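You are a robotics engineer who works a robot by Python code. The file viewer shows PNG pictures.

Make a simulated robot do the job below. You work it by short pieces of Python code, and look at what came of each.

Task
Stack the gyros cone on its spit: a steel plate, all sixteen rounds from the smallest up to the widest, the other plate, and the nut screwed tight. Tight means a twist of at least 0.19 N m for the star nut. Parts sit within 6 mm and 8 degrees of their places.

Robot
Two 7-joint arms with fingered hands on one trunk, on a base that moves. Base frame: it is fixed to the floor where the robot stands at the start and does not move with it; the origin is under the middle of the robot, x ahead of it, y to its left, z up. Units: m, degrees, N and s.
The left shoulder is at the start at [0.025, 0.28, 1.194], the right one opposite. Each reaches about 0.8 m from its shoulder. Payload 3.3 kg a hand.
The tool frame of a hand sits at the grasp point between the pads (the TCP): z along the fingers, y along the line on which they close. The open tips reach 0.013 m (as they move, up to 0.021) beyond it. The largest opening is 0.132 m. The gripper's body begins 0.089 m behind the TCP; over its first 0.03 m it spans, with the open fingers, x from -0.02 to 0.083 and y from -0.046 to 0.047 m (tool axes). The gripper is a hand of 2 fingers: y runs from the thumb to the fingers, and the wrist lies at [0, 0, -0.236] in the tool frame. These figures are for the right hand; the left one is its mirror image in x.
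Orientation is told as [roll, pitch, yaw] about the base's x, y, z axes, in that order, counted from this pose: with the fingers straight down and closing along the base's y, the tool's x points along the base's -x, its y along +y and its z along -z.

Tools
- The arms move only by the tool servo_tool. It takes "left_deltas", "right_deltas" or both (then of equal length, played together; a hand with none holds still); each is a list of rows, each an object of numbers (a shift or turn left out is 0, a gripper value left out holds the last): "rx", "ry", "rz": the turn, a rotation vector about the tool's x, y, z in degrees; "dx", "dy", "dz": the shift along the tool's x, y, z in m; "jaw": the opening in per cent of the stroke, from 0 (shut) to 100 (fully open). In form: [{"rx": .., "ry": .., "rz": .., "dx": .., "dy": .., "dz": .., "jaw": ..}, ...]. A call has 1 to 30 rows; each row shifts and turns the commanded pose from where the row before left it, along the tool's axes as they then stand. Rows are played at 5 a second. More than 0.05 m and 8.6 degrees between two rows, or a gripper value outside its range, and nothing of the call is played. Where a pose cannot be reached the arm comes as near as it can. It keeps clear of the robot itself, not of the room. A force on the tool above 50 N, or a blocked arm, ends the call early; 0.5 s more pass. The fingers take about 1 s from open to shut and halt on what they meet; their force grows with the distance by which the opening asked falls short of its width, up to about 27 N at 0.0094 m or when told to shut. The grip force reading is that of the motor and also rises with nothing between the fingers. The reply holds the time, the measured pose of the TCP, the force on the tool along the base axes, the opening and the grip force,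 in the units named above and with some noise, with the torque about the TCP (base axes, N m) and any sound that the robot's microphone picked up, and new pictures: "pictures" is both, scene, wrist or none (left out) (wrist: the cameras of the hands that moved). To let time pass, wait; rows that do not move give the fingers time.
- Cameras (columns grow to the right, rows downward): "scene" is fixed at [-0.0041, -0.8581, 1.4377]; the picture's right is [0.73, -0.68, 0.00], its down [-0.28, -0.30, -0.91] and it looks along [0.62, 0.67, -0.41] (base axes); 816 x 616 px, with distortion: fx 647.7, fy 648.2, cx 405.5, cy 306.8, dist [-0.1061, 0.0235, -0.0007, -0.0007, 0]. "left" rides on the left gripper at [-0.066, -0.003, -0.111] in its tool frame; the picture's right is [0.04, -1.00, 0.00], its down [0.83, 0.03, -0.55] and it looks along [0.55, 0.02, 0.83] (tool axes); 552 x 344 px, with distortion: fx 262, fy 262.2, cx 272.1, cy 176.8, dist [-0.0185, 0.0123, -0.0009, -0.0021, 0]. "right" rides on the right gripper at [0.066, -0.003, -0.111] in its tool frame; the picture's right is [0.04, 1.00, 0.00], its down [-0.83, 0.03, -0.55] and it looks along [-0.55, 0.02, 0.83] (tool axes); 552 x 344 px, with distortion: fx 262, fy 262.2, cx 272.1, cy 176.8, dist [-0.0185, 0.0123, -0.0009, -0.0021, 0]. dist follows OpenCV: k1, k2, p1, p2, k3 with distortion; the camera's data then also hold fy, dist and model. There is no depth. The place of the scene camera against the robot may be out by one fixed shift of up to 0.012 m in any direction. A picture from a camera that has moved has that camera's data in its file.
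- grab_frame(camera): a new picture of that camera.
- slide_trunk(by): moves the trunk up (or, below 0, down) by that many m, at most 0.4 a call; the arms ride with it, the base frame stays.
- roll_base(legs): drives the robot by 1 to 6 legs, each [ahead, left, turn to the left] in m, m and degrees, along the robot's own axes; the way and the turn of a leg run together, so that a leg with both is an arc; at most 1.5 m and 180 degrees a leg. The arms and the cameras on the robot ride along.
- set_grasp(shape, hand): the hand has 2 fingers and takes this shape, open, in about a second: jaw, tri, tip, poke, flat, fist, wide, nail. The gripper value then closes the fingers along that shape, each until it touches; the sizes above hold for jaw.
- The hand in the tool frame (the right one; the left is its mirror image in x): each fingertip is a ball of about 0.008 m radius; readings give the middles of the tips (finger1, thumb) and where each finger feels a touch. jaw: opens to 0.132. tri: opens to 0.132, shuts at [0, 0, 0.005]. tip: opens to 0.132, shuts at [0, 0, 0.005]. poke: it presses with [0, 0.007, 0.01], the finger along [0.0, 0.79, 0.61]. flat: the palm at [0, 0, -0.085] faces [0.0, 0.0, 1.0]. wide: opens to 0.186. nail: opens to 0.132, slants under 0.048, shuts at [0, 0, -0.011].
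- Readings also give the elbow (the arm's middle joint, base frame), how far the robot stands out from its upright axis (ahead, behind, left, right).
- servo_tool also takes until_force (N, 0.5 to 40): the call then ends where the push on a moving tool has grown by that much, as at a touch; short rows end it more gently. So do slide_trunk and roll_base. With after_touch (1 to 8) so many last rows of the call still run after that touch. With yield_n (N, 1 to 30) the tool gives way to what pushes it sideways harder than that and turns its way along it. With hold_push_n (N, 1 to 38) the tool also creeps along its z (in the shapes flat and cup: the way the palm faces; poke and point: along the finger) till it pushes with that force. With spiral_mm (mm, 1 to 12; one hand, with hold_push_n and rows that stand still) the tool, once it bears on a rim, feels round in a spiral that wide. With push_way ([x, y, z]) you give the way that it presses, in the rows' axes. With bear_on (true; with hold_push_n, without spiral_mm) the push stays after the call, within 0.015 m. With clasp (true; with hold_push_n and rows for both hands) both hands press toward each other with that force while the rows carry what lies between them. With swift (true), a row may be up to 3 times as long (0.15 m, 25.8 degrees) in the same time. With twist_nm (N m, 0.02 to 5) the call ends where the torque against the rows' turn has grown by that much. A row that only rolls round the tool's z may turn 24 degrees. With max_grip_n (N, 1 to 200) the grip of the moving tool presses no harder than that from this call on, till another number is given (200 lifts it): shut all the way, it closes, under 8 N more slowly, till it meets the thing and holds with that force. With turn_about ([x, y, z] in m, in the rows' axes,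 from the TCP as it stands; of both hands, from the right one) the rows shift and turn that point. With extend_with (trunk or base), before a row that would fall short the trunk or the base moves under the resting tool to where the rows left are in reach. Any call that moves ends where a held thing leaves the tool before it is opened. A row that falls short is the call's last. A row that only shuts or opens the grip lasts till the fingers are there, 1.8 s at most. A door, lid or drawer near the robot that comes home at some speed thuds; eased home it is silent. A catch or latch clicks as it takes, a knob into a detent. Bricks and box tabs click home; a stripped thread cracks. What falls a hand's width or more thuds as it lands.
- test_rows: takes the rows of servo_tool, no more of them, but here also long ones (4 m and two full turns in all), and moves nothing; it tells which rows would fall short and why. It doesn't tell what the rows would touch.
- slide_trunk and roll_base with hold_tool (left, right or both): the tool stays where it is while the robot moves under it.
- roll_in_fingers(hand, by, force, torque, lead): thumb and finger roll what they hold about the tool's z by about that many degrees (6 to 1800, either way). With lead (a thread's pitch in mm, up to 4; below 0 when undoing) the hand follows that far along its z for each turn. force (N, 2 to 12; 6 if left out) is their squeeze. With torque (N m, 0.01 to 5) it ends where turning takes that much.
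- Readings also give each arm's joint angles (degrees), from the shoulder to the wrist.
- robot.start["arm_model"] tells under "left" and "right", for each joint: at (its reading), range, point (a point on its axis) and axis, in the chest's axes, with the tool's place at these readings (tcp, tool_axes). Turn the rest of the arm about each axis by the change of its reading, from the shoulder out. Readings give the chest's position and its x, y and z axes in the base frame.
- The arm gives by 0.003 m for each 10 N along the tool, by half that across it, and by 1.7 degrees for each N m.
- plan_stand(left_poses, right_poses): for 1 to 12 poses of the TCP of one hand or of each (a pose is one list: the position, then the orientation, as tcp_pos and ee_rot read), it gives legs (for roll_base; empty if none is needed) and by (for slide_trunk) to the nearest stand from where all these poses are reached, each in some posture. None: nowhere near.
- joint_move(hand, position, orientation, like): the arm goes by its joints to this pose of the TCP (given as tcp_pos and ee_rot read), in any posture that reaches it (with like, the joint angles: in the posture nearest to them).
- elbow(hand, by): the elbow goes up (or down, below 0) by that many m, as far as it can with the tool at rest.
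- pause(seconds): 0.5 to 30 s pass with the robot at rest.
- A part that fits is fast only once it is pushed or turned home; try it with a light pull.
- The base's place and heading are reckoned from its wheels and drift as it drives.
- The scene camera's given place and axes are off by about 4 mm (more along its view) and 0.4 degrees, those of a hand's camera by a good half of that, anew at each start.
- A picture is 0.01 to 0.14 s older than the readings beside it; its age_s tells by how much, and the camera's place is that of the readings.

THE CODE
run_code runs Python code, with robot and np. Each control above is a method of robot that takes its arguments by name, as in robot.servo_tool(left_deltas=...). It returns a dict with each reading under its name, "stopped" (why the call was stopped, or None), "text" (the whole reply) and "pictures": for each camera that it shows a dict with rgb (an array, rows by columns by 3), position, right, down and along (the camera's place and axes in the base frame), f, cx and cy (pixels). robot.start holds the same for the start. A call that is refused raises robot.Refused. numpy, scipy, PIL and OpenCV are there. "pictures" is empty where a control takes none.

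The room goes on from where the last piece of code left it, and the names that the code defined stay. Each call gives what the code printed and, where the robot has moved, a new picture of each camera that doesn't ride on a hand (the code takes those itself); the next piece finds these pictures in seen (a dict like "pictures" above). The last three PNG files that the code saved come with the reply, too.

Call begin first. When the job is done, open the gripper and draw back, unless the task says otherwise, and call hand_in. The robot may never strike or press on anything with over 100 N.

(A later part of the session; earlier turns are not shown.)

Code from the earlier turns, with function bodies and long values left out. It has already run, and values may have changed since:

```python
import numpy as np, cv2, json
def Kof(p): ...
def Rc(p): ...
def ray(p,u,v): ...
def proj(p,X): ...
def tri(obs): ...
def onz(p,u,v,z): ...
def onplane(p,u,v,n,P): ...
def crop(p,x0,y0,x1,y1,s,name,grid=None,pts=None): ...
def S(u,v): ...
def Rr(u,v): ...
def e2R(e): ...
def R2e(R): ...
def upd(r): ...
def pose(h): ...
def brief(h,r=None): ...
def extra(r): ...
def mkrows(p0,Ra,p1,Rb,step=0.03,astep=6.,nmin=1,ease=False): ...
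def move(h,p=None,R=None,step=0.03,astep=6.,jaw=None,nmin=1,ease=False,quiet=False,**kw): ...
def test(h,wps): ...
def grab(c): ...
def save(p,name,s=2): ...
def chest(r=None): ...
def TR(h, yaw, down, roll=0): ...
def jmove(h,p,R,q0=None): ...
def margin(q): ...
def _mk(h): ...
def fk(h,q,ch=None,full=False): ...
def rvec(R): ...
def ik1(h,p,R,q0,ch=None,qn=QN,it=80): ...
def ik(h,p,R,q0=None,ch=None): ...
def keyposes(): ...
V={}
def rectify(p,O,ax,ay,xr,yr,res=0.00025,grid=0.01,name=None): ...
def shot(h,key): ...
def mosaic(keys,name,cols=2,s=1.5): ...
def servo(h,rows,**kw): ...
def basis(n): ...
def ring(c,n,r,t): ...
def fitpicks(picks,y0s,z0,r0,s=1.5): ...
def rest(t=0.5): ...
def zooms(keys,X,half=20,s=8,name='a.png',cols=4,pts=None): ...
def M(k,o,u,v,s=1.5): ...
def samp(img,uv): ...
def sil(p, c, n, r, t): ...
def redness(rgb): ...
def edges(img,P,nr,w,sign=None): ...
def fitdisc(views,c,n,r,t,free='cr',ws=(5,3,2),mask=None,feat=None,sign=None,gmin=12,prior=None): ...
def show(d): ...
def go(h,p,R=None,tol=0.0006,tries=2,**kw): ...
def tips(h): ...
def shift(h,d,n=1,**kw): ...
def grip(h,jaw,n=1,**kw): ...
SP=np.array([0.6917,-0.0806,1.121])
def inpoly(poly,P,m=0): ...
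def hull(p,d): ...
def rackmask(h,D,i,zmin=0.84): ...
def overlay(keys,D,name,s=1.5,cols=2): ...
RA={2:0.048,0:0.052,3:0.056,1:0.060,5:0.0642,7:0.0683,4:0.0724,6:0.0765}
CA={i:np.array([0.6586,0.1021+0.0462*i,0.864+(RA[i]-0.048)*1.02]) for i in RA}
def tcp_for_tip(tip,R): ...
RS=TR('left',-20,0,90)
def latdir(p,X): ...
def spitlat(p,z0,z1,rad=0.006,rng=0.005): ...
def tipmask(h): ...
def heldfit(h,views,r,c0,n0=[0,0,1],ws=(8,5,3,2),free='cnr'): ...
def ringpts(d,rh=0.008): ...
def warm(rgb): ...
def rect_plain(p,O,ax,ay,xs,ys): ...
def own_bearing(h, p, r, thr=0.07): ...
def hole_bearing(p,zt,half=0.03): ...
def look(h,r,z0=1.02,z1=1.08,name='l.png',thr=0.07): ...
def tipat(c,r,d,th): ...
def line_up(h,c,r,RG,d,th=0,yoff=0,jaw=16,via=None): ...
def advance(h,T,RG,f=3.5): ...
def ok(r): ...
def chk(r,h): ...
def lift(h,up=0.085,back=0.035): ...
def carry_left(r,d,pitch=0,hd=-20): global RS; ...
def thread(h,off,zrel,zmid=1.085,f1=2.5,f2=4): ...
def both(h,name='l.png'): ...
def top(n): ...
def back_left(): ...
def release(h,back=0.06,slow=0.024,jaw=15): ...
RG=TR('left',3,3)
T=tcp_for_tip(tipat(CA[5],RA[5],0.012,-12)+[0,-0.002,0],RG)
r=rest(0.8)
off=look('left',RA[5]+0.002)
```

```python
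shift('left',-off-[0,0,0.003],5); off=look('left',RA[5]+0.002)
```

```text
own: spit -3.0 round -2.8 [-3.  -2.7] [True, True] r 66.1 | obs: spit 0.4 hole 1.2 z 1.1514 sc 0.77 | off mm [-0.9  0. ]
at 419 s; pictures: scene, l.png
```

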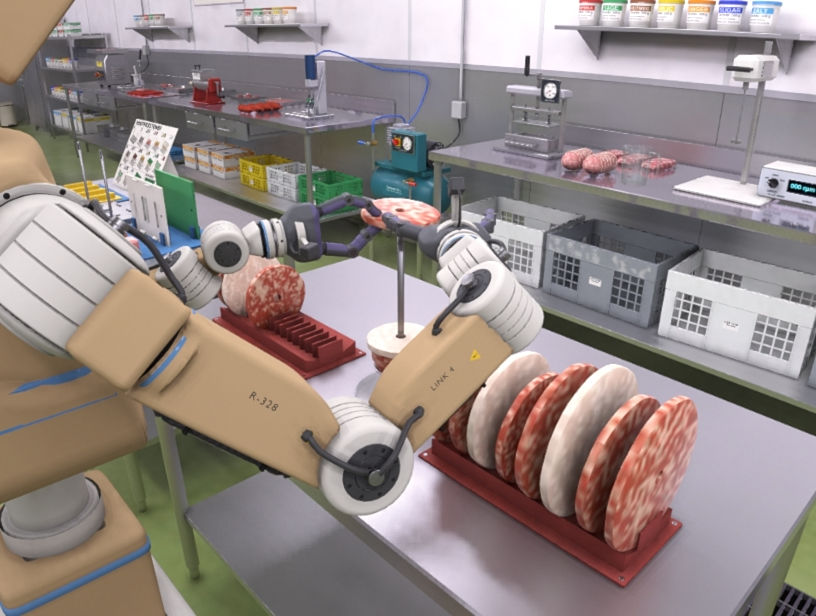

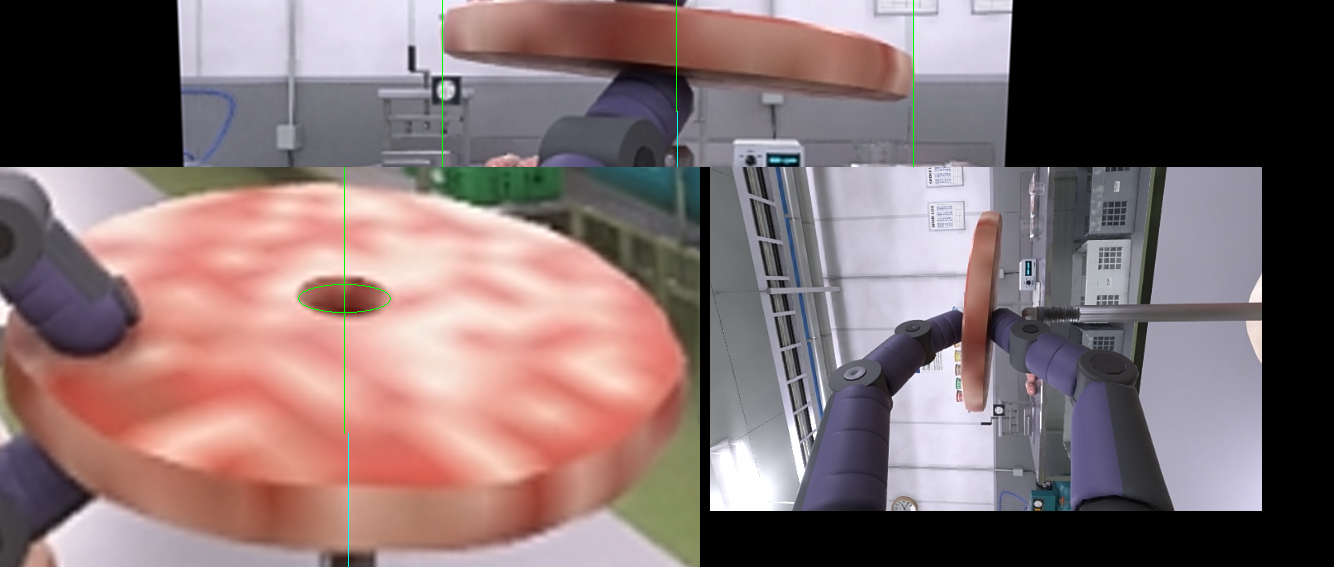

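```python
if thread('left',off,top(4)+0.039):
    release('left',0.06,0.021)
    both('left')
    back_left()
    chk(move('left',[0.54,0.33,0.94],TR('left',0,8),quiet=True),'left')
    i=7; RG=TR('left',-10,10); T=line_up('left',CA[i],RA[i],RG,0.019,5,0.001,jaw=16)
    overlay(['G'],[dict(c=CA[j],n=[0,1,0],r=RA[j],t=0.013) for j in (4,6,7)],'a.png',2)
```

```text
left t 422.8 p [0.633, -0.0833, 1.0847] e [93.4, 0.3, -110.2] F [1.3, 0.3, -1.7] T [-0.06, 0.05, -0.02] w 0.0108 g 27.5 q [23.4, 0.6, -52.2, 95.9, 31.7, -22.6, 5.3] stop None
left t 428.3 p [0.6337, -0.0835, 0.9595] e [93.4, 0.3, -110.2] F [1.6, -0.5, -1.0] T [0.02, 0.07, 0.02] w 0.0106 g 26.9 q [18.9, -2.5, -52.1, 70.0, 30.6, 2.8, 14.2] stop None
  rel [None, [-0.0002, -0.0077, 0.0066]] [0.3, 0.1, -2.1]
left t 432.4 p [0.5762, -0.0627, 0.9589] e [93.0, -0.2, -110.3] F [-0.6, 0.3, -0.6] T [-0.03, 0.03, 0.01] w 0.0189 g 0.0 q [10.5, 4.9, -56.1, 85.6, 35.1, -0.7, 10.8] stop None
   | left joints allow a turn about the tool's z of: [220.0, -110.0]
left t 444.2 p [0.5736, 0.4286, 0.8962] e [1.3, -80.0, -11.8] F [0.9, -0.1, 0.3] T [-0.03, -0.02, -0.01] w 0.0205 g 0.0 q [-5.1, 49.4, -12.2, 72.2, 2.5, 22.8, 138.0] stop None
at 445 s; pictures: scene, l.png, a.png
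```

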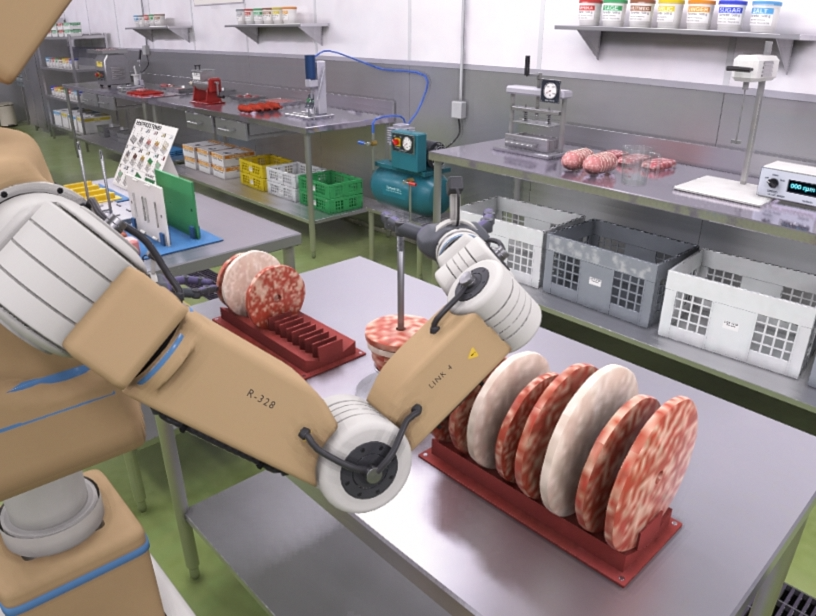

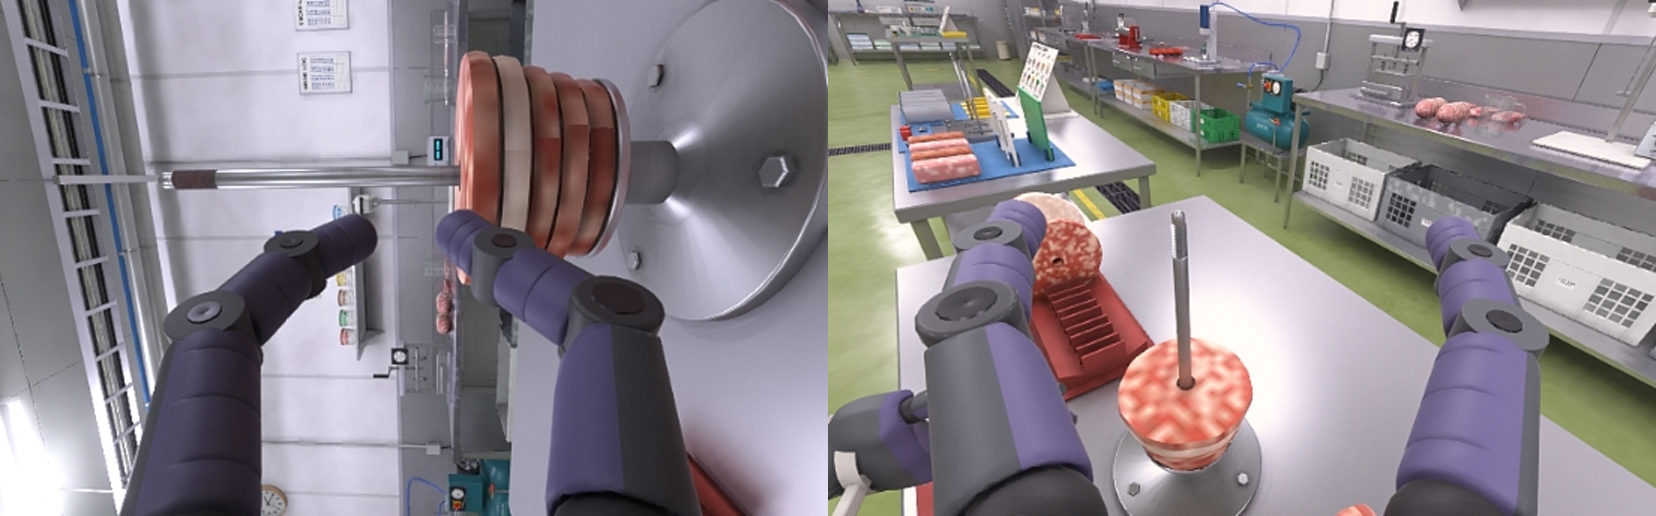

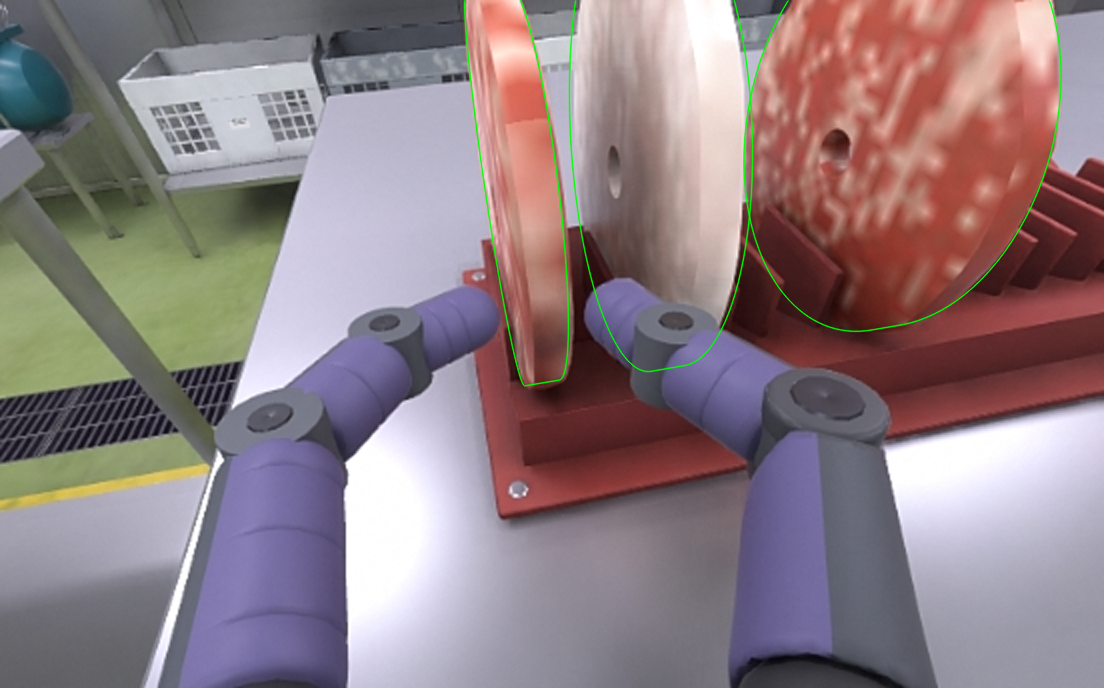

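```python
r=advance('left',T,RG)
grip('left',0,4,max_grip_n=27)
lift('left',up=0.11,back=0.045)
def carry_left(r,d,pitch=0,hd=-20,lat=-0.003,z=0.026):
    global RS
    p,R=pose('left')
    chk(move('left',[0.58,p[1],1.06],TR('left',-3,5),step=0.025,quiet=True),'left')
    RS=TR('left',hd,-pitch,90)
    chk(move('left',[0.59,0.05,1.155],RS,step=0.03,astep=7.5,ease=True,quiet=True),'left')
    a=RS[:,2]*[1,1,0]; a/=np.linalg.norm(a)
    chk(move('left',SP+[0,0,z]-a*(r-d+0.0045)+RS[:,0]*lat,RS,step=0.015,ease=True),'left')
carry_left(RA[7],0.019,pitch=-5,lat=-0.012,z=0.03)
off=look('left',RA[7]+0.002)
```

```text
left t 447.3 p [0.6035, 0.427, 0.889] e [0.9, -80.1, -10.9] F [0.0, 0.3, 0.4] T [-0.01, -0.01, -0.02] w 0.0205 g 0.0 q [4.2, 46.5, -15.8, 64.3, -0.8, 23.7, 135.7] stop None
   None left to go [0.0016 0.0003 0.0008]
left t 449.3 p [0.6037, 0.4271, 0.8889] e [1.0, -80.0, -10.9] F [0.6, 0.0, -0.4] T [0.0, 0.06, 0.05] w 0.0092 g 27.2 q [4.2, 46.5, -15.8, 64.4, -0.7, 23.5, 135.7] stop None
   | left_mean force: [0.61, -0.52, -0.08]
   | left_touch: [[-0.0001, 0.0063, 0.0044], [0.0001, -0.0065, 0.0031]]
   | right_mean force: [-0.22, 0.1, 0.12]
   | left joints allow a turn about the tool's z of: [360.0, -280.0]
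left t 450.7 p [0.5983, 0.4276, 0.9098] e [0.7, -79.8, -10.5] F [1.5, -0.5, -2.2] T [-0.02, 0.08, 0.04] w 0.0093 g 27.4 q [-0.4, 49.3, -12.7, 72.1, -0.5, 19.3, 137.8] stop None
  weight [-0.09, 0.03, -2.11] [0.03, 0.08, -0.01] [[0.0, 0.0069, 0.0048], [0.0001, -0.0062, 0.0026]]
left t 462.7 p [0.6384, -0.0733, 1.1486] e [84.9, 0.2, -109.9] F [-0.2, 0.2, -2.0] T [0.01, 0.08, -0.01] w 0.0092 g 26.9 q [33.1, -0.3, -50.6, 106.5, 34.0, -49.6, 1.2] stop None
   | left_touch: [[-0.0001, 0.0059, 0.004], [0.0003, -0.0065, 0.0043]]
   | left joints allow a turn about the tool's z of: [360.0, -30.0]
own: spit -3.6 round 0.3 [ 1.7 -1.1] [True, True] r 71.6 | obs: spit 0.4 hole 3.6 z 1.1498 sc 0.59 | off mm [-1.7  3.7]
at 463 s; pictures: scene, l.png
```

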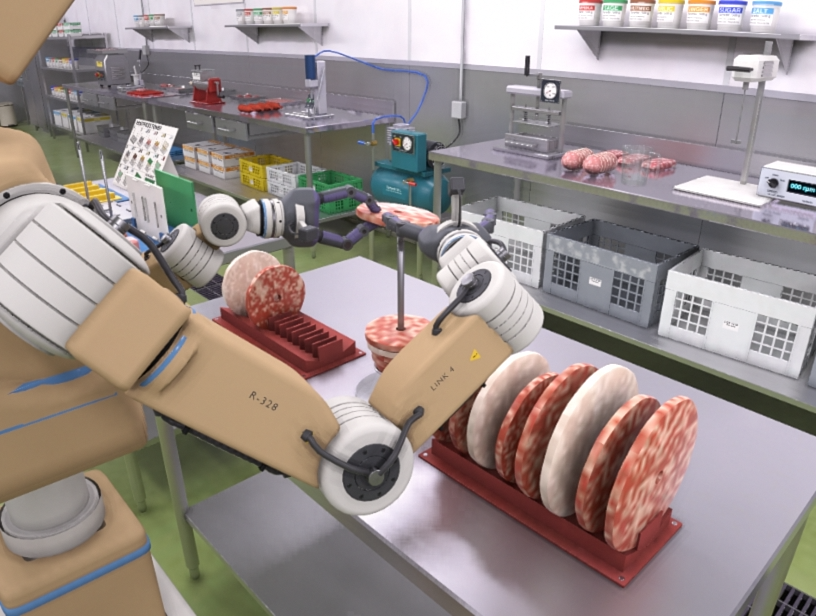

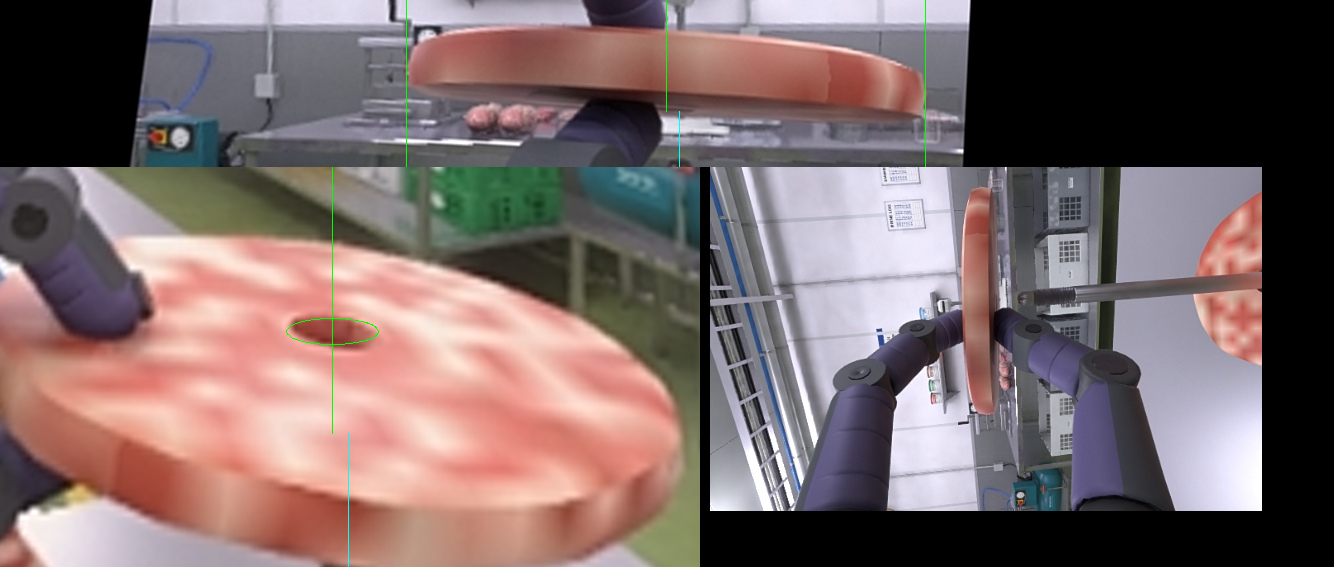

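```python
p,R=pose('left'); RS=TR('left',-20,-1,90)
move('left',p-off+[0.001,0,-0.006],RS,step=0.003,astep=2,quiet=True); off=look('left',RA[7]+0.003)
```

```text
own: spit -2.5 round -2.8 [-3.6 -1.9] [True, True] r 70.5 | obs: spit 0.4 hole -0.4 z 1.1473 sc 0.75 | off mm [ 0.8 -0.2]
at 465 s; pictures: scene, l.png
```

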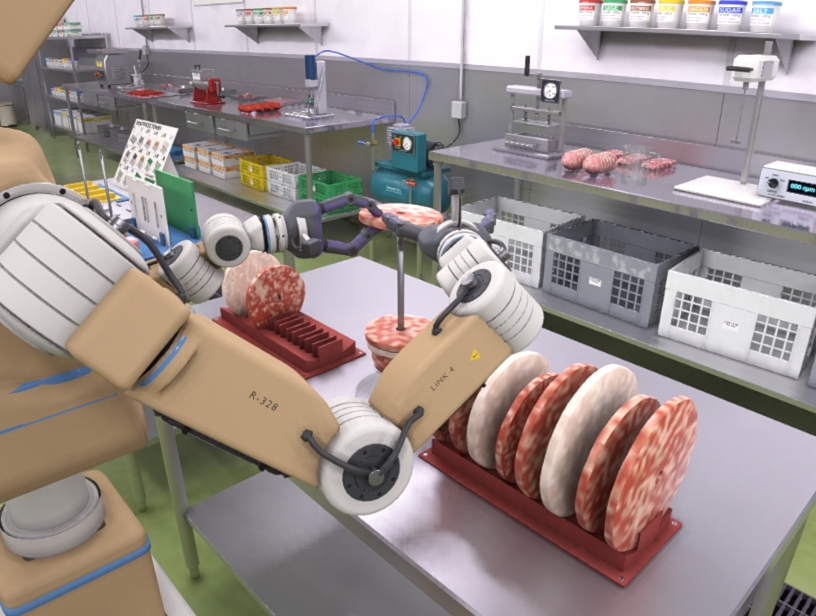

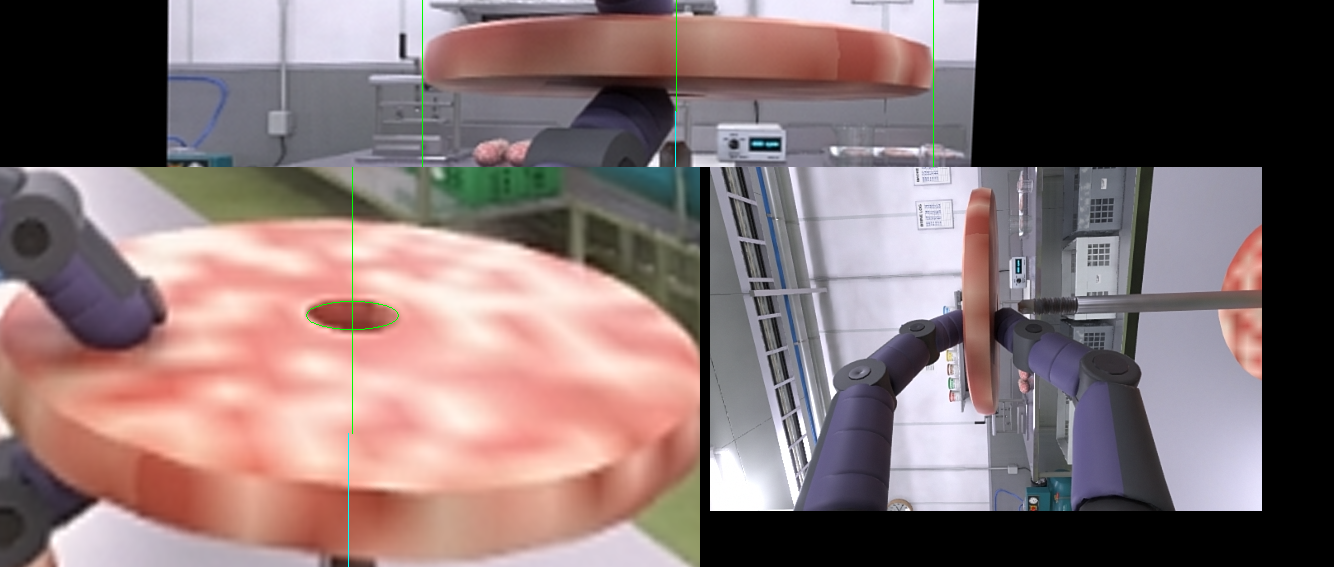

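```python
if thread('left',off*0.5,top(5)+0.042):
    release('left',0.065,0.027)
    both('left')
    back_left()
    i=4; RG=TR('left',0,20); T=line_up('left',CA[i],RA[i],RG,0.028,30,0,jaw=22)
    overlay(['G'],[dict(c=CA[j],n=[0,1,0],r=RA[j],t=0.013) for j in (4,6)],'a.png',1.5)
```

```text
left t 469.1 p [0.6399, -0.0764, 1.0851] e [91.1, 0.0, -110.0] F [-0.8, 0.4, -1.7] T [0.02, 0.12, 0.03] w 0.0092 g 27.1 q [26.4, 2.7, -54.2, 96.4, 32.8, -27.2, 8.2] stop None
left t 473.9 p [0.6413, -0.0803, 0.9756] e [91.2, 0.1, -110.1] F [1.0, 0.2, -1.7] T [0.02, 0.08, -0.02] w 0.0091 g 27.4 q [21.9, 0.7, -56.3, 75.2, 33.0, -6.0, 16.7] stop None
  rel [None, [-0.0003, -0.0123, 0.0061]] [-1.0, -0.3, -2.2]
left t 478.5 p [0.5769, -0.0572, 0.975] e [91.0, 0.0, -110.0] F [-0.2, 0.2, -0.6] T [-0.02, 0.0, -0.01] w 0.0208 g 0.1 q [12.6, 7.8, -59.0, 91.5, 37.5, -8.4, 10.5] stop None
   | left joints allow a turn about the tool's z of: [210.0, -140.0]
left t 488.7 p [0.5761, 0.2879, 0.9274] e [-0.3, -69.8, 0.2] F [0.1, -0.4, -0.5] T [-0.04, -0.04, -0.03] w 0.0307 g 0.0 q [-5.6, 42.2, -21.0, 110.2, 13.1, -29.8, 128.6] stop None
at 489 s; pictures: scene, l.png, a.png
```

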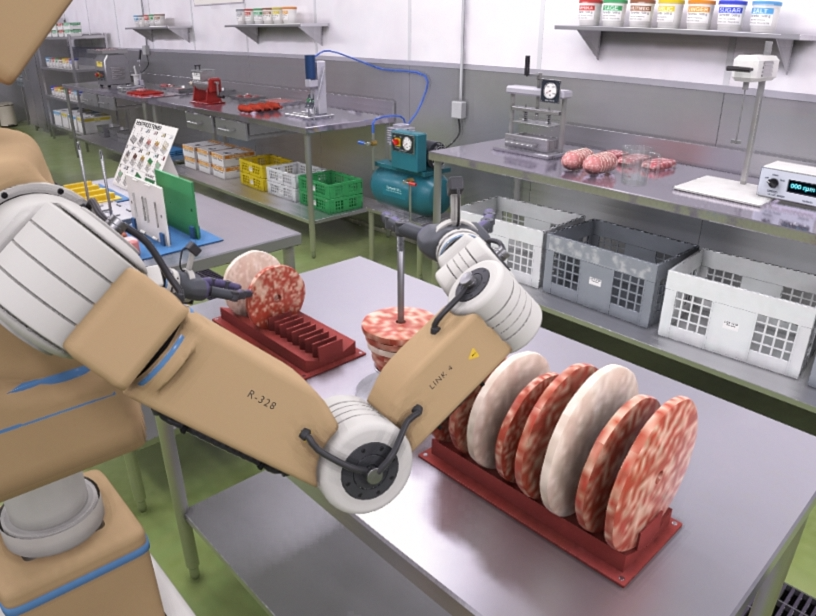

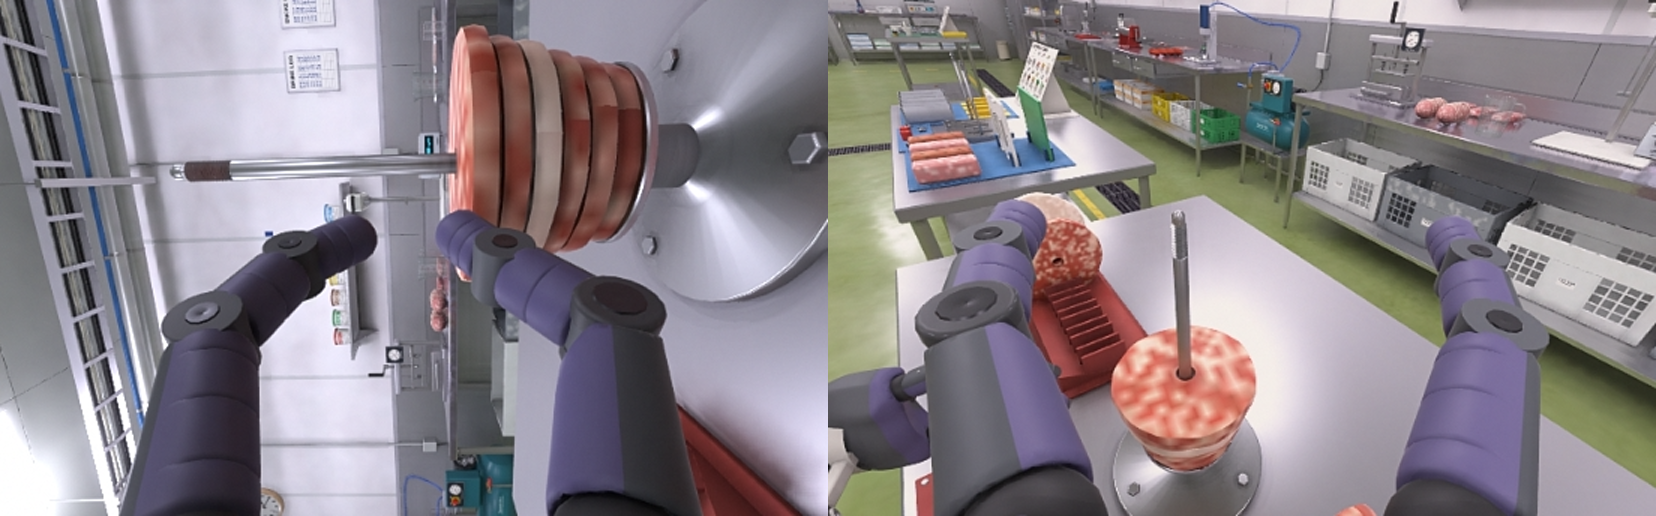

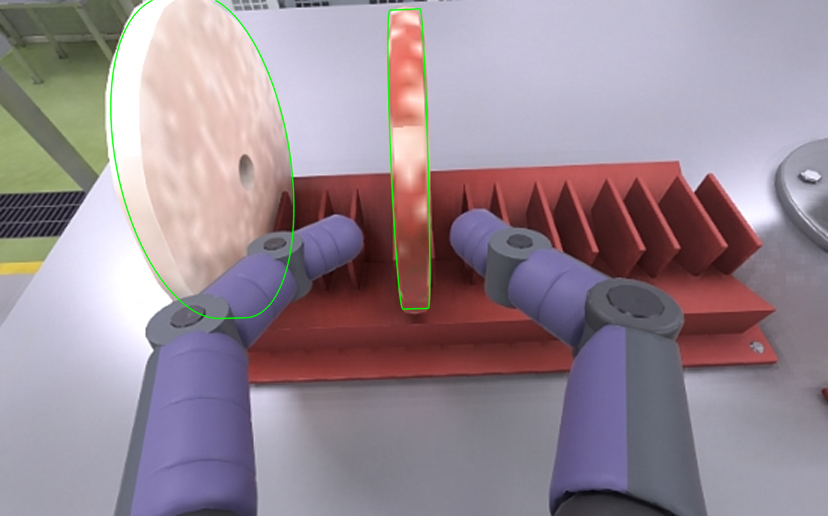

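```python
def stackview(p,name,zr=(0.85,1.13)):
    rectify(p,SP*[1,1,0],-latdir(p,SP),[0,0,1],(-0.12,0.12),zr,res=0.0003,name=name)
stackview(V['H1'],'a.png',(0.85,0.98))
r=advance('left',T,RG)
grip('left',0,4,max_grip_n=27)
lift('left',up=0.10,back=0.04)
carry_left(RA[4],0.028,pitch=0,lat=-0.012,z=0.028)
off=look('left',RA[4]+0.002)
```

```text
left t 492.5 p [0.6161, 0.2895, 0.9116] e [-0.2, -69.8, 0.1] F [0.4, -0.7, -0.3] T [-0.01, 0.01, -0.01] w 0.0307 g 0.1 q [2.6, 37.9, -22.6, 99.7, 9.2, -26.8, 128.4] stop None
   None left to go [-0.0002 -0.0026  0.001 ]
left t 494.4 p [0.6155, 0.2875, 0.9128] e [-0.2, -69.8, 0.1] F [1.0, -0.7, -0.7] T [0.0, -0.02, 0.01] w 0.012 g 27.3 q [2.7, 37.8, -22.7, 99.7, 9.2, -26.8, 128.4] stop None
   | left_mean force: [0.37, 0.01, -0.02]
   | left_touch: [[-0.0002, 0.0079, 0.0035], [-0.0001, -0.0056, 0.0029]]
   | right_mean force: [-0.11, 0.0, 0.05]
   | left joints allow a turn about the tool's z of: [340.0, -90.0]
left t 495.9 p [0.6098, 0.2879, 0.9324] e [-0.1, -69.6, 0.2] F [-0.1, -0.1, -2.4] T [-0.01, 0.07, 0.0] w 0.012 g 27.1 q [1.5, 39.8, -21.0, 104.8, 7.8, -30.6, 129.7] stop None
  weight [-0.13, 0.06, -2.18] [-0.02, 0.12, 0.05] [[0.0, 0.0069, 0.0046], [-0.0001, -0.0069, 0.0034]]
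left t 507.9 p [0.643, -0.0747, 1.1488] e [90.3, 0.2, -109.5] F [0.3, -0.7, -3.1] T [0.0, 0.08, 0.01] w 0.0116 g 26.8 q [30.2, -0.4, -49.4, 103.9, 31.8, -39.5, 2.0] stop None
   | left_touch: [[0.0003, 0.0076, 0.0041], [0.0004, -0.0064, 0.0036]]
   | left joints allow a turn about the tool's z of: [360.0, -30.0]
own: spit -2.6 round 4.4 [4.2 4.5] [True, True] r 74.2 | obs: spit 0.4 hole 4.4 z 1.1535 sc 0.74 | off mm [-0.9  6.9]
at 509 s; pictures: scene, a.png, l.png
```

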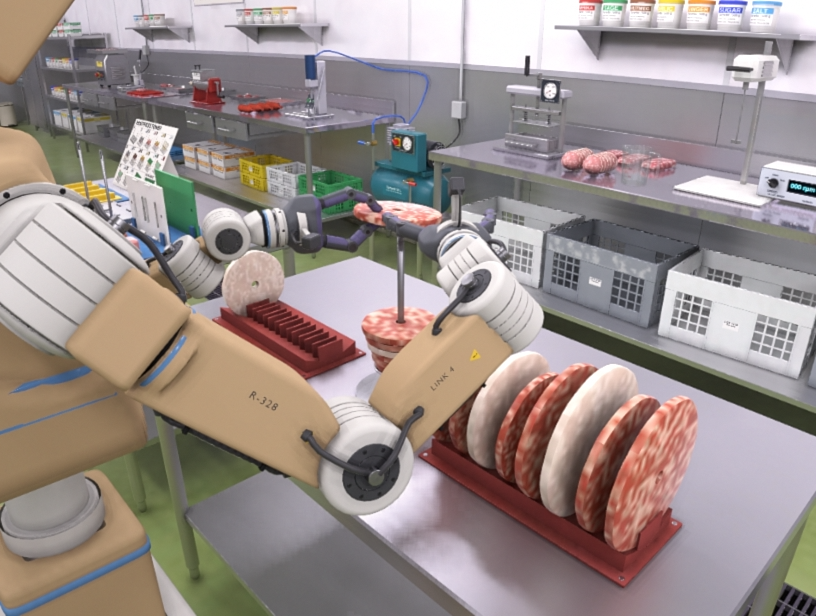

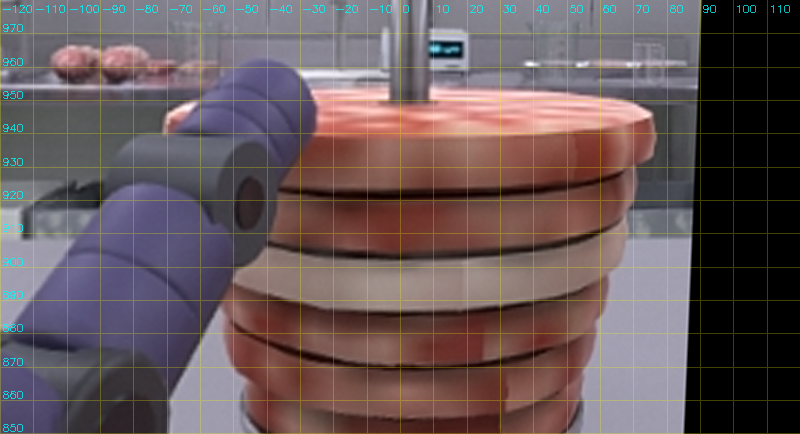

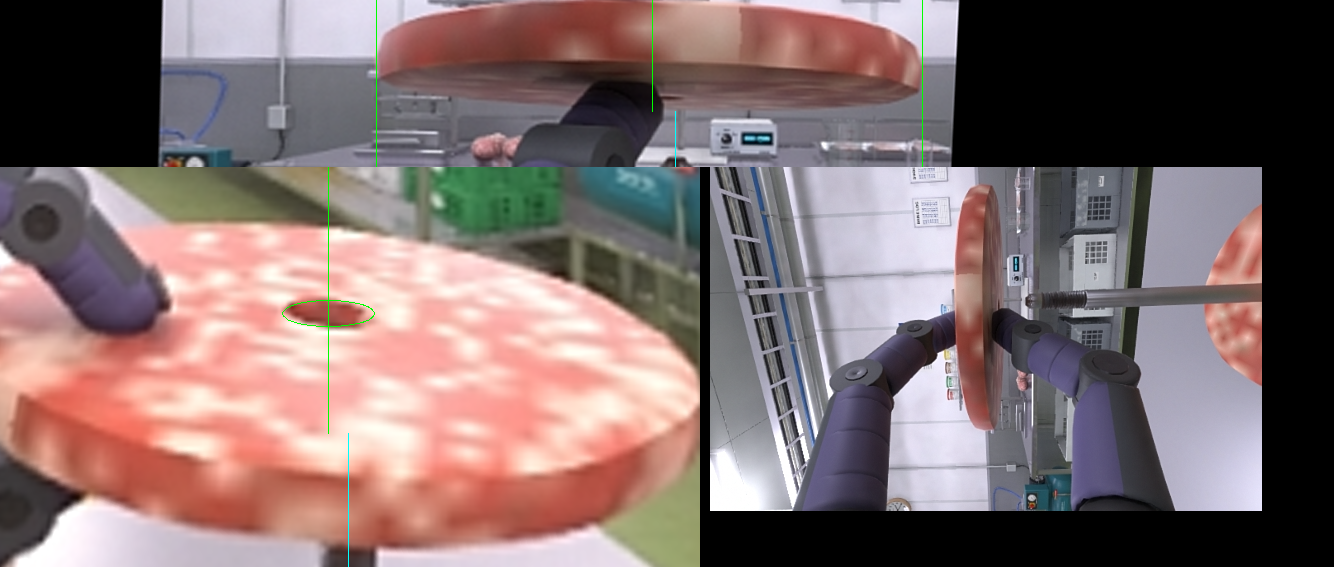

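```python
def top(n): return 0.867+0.0137*n
shift('left',-off+[0.0007,0,-0.006],3); off=look('left',RA[4]+0.002,name='a.png')
if np.linalg.norm(off)<0.003 and thread('left',off*0.7,top(6)+0.046):
    release('left',0.075,0.036)
    both('left')
    back_left()
    chk(move('left',[0.54,0.30,0.96],TR('left',0,12),quiet=True),'left')
    i=6; RG=TR('left',0,20); T=line_up('left',CA[i],RA[i],RG,0.022,45,0.002,jaw=22)
    overlay(['G'],[dict(c=CA[j],n=[0,1,0],r=RA[j],t=0.013) for j in (6,)],'b.png',1.5)
```

```text
own: spit -2.1 round -2.1 [-2.2 -2. ] [True, True] r 74.3 | obs: spit 0.4 hole 0.6 z 1.1456 sc 0.75 | off mm [-0.2  0. ]
left t 514.0 p [0.6446, -0.0797, 1.085] e [90.2, 0.0, -109.7] F [-0.3, -0.1, -2.9] T [0.01, 0.13, 0.0] w 0.0118 g 27.0 q [25.4, 0.3, -51.1, 95.6, 30.7, -27.5, 6.0] stop None
left t 518.0 p [0.6432, -0.0807, 0.9952] e [90.1, 0.7, -110.1] F [0.1, -0.2, -2.2] T [0.03, 0.12, -0.01] w 0.0117 g 26.8 q [21.2, -0.1, -51.9, 80.0, 29.2, -10.2, 11.8] stop None
  rel [None, [0.0002, -0.0092, 0.006]] [0.2, 0.1, -0.6]
left t 523.4 p [0.5731, -0.0549, 0.9952] e [90.4, 0.6, -110.2] F [-0.1, -0.6, 0.4] T [0.01, -0.01, 0.03] w 0.0199 g 0.0 q [10.9, 7.9, -56.2, 98.2, 35.5, -12.9, 5.7] stop None
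   | left joints allow a turn about the tool's z of: [200.0, -130.0]
left t 535.0 p [0.5824, 0.3808, 0.9461] e [0.1, -69.9, -0.1] F [0.0, -0.5, -0.4] T [-0.02, 0.03, 0.0] w 0.0296 g 0.0 q [-9.6, 54.4, -9.9, 103.7, 1.9, -19.2, 144.2] stop None
at 535 s; pictures: scene, a.png, l.png, b.png
```

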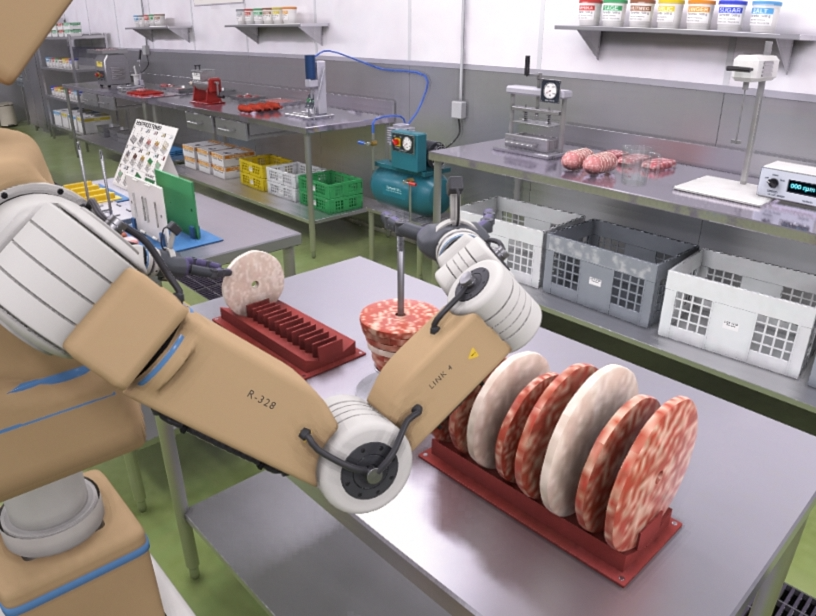

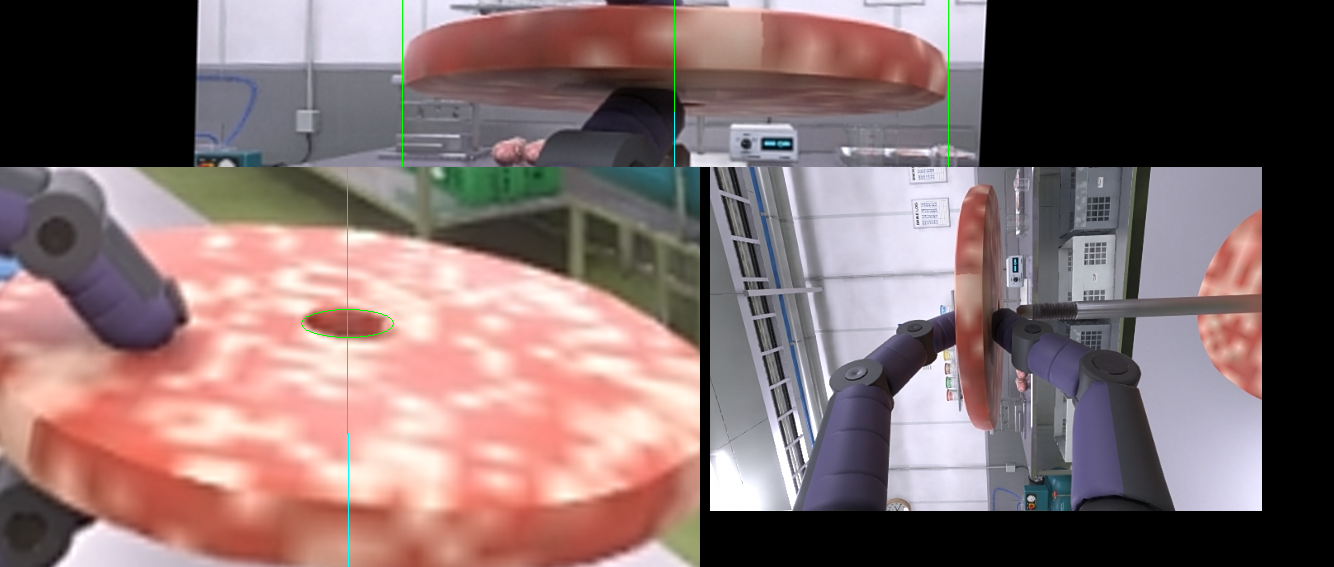

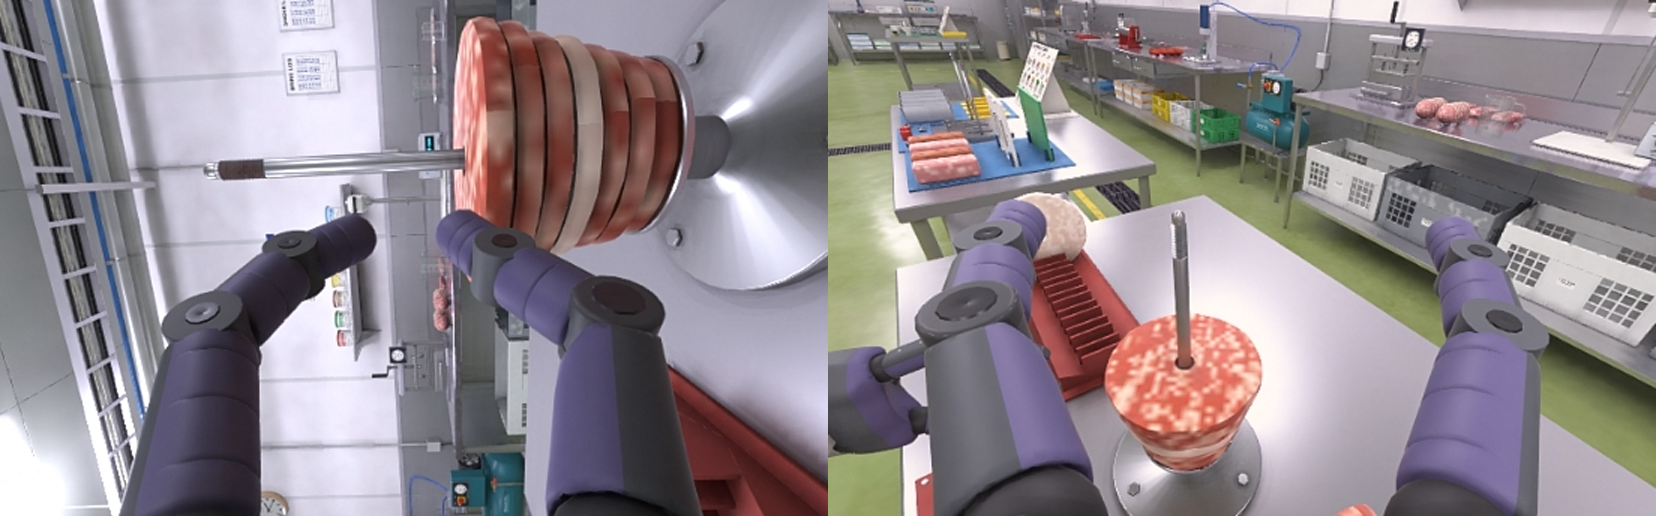

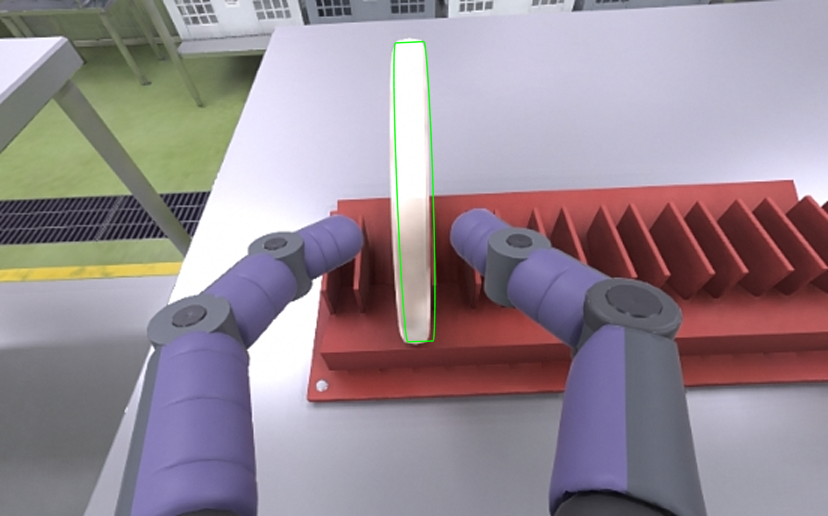

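```python
r=advance('left',T,RG)
grip('left',0,4,max_grip_n=27)
lift('left',up=0.10,back=0.04)
carry_left(RA[6],0.030,pitch=3,lat=-0.032,z=0.032)
off=look('left',RA[6]+0.002,thr=0.05)
```

```text
left t 538.4 p [0.6148, 0.3815, 0.9342] e [0.9, -70.2, -0.9] F [0.1, -0.2, 0.6] T [-0.01, 0.03, 0.03] w 0.0296 g 0.2 q [0.1, 49.7, -13.8, 94.7, -1.0, -16.8, 141.0] stop None
   None left to go [ 0.001  -0.0002 -0.0011]
left t 540.5 p [0.615, 0.3817, 0.9341] e [0.9, -70.2, -0.9] F [0.9, 0.1, -0.4] T [-0.08, -0.02, 0.01] w 0.0091 g 27.5 q [0.1, 49.7, -13.8, 94.7, -1.0, -16.8, 141.0] stop None
   | left_mean force: [0.55, -0.21, -0.14]
   | left_touch: [[0.0005, 0.0073, 0.0037], [-0.0005, -0.0069, 0.0037]]
   | right_mean force: [-0.13, -0.07, 0.0]
   | left joints allow a turn about the tool's z of: [340.0, -300.0]
left t 542.0 p [0.6086, 0.3828, 0.9532] e [0.9, -70.0, -0.9] F [0.5, -0.6, -2.9] T [0.0, 0.07, 0.01] w 0.009 g 26.8 q [-1.9, 53.2, -12.7, 99.6, -1.3, -19.8, 144.2] stop None
  weight [0.09, -0.04, -2.42] [-0.01, 0.09, 0.01] [[-0.0001, 0.0071, 0.0045], [0.0, -0.0069, 0.0045]]
left t 554.3 p [0.6328, -0.0931, 1.1527] e [92.8, -0.1, -110.0] F [-0.6, 0.1, -2.4] T [-0.04, 0.13, 0.0] w 0.009 g 27.3 q [26.8, -5.1, -48.7, 102.7, 32.5, -34.1, -3.1] stop None
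   | left_touch: [[-0.0004, 0.0069, 0.0039], [0.0, -0.0067, 0.0046]]
   | left joints allow a turn about the tool's z of: [360.0, 0.0]
own: spit -2.5 round 1.9 [1.5 2.3] [True, True] r 78.2 | obs: spit 0.4 hole 4.6 z 1.1548 sc 0.22 | off mm [-2.7  4. ]
at 555 s; pictures: scene, l.png
```

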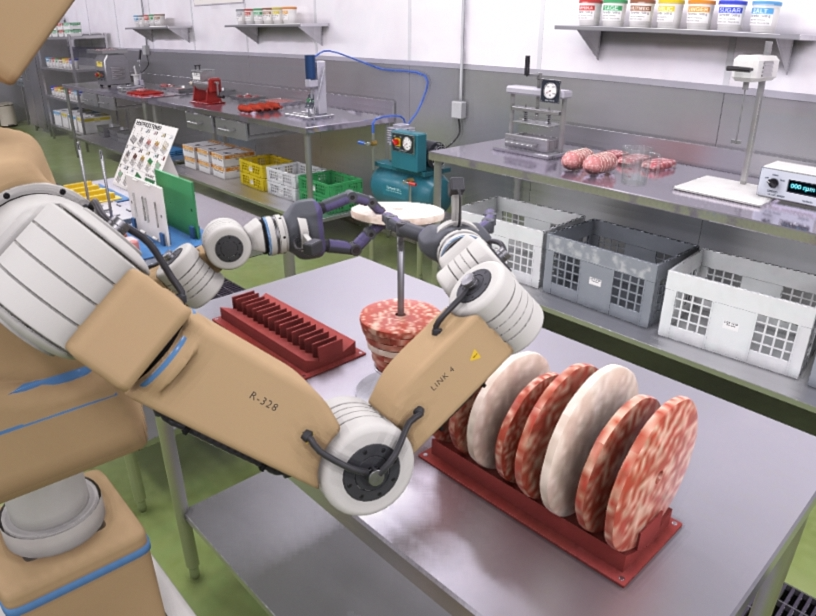

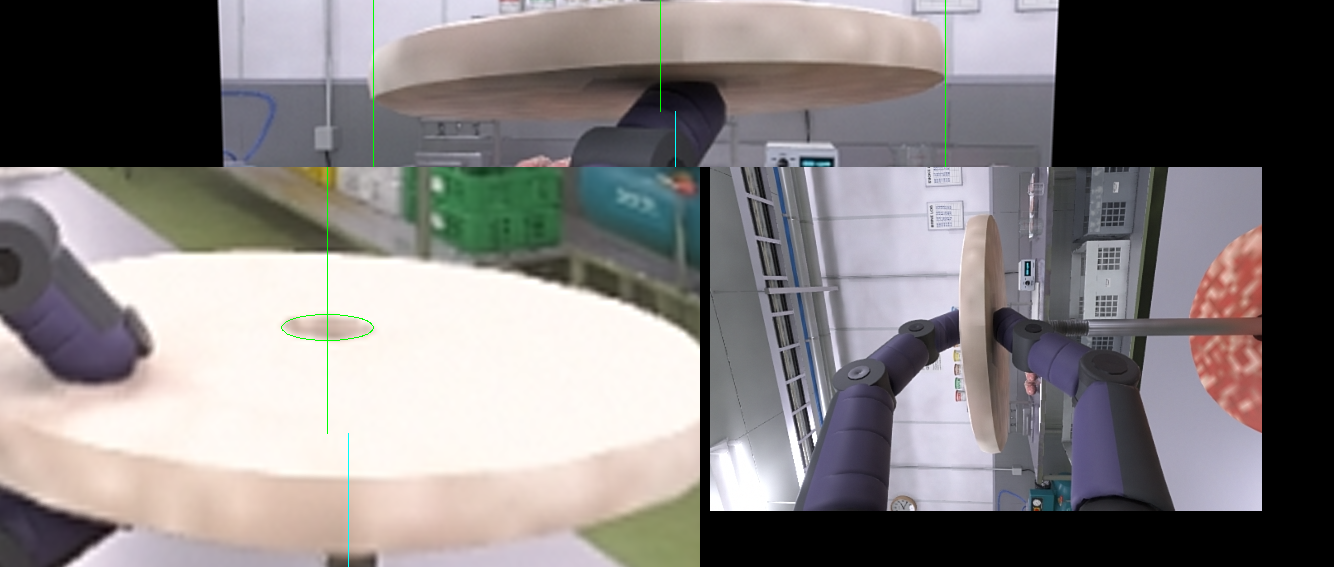

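```python
shift('left',-off+[0.0005,0,-0.008],3); off=look('left',RA[6]+0.002,name='a.png',thr=0.05)
if np.linalg.norm(off)<0.003 and thread('left',off*0.7,top(7)+0.046):
    release('left',0.075,0.036)
    both('left')
```

```text
own: spit -3.3 round -3.8 [-4.8 -2.8] [True, True] r 77.6 | obs: spit 0.4 hole 0.6 z 1.1457 sc 0.22 | off mm [-0.6 -0.7]
left t 560.4 p [0.6352, -0.0987, 1.0835] e [92.7, -0.2, -109.9] F [2.3, 0.3, -1.9] T [-0.02, 0.1, 0.0] w 0.0092 g 27.0 q [22.6, -3.7, -50.7, 93.2, 31.5, -21.7, 2.4] stop None
left t 563.8 p [0.6327, -0.0984, 1.0088] e [92.7, -0.2, -109.9] F [3.0, 0.0, -2.1] T [0.03, 0.09, -0.01] w 0.0091 g 26.9 q [19.2, -3.7, -51.0, 80.3, 30.2, -7.4, 8.0] stop None
  rel [None, [0.0006, -0.0105, 0.0053]] [-0.7, 0.9, -1.4]
left t 569.1 p [0.5626, -0.0726, 1.0077] e [92.8, -0.1, -110.0] F [0.4, -0.2, 1.1] T [-0.02, 0.02, -0.01] w 0.0199 g 0.1 q [8.7, 4.1, -56.0, 98.1, 36.1, -9.8, 1.9] stop None
   | left joints allow a turn about the tool's z of: [200.0, -110.0]
at 570 s; pictures: scene, a.png, l.png
```

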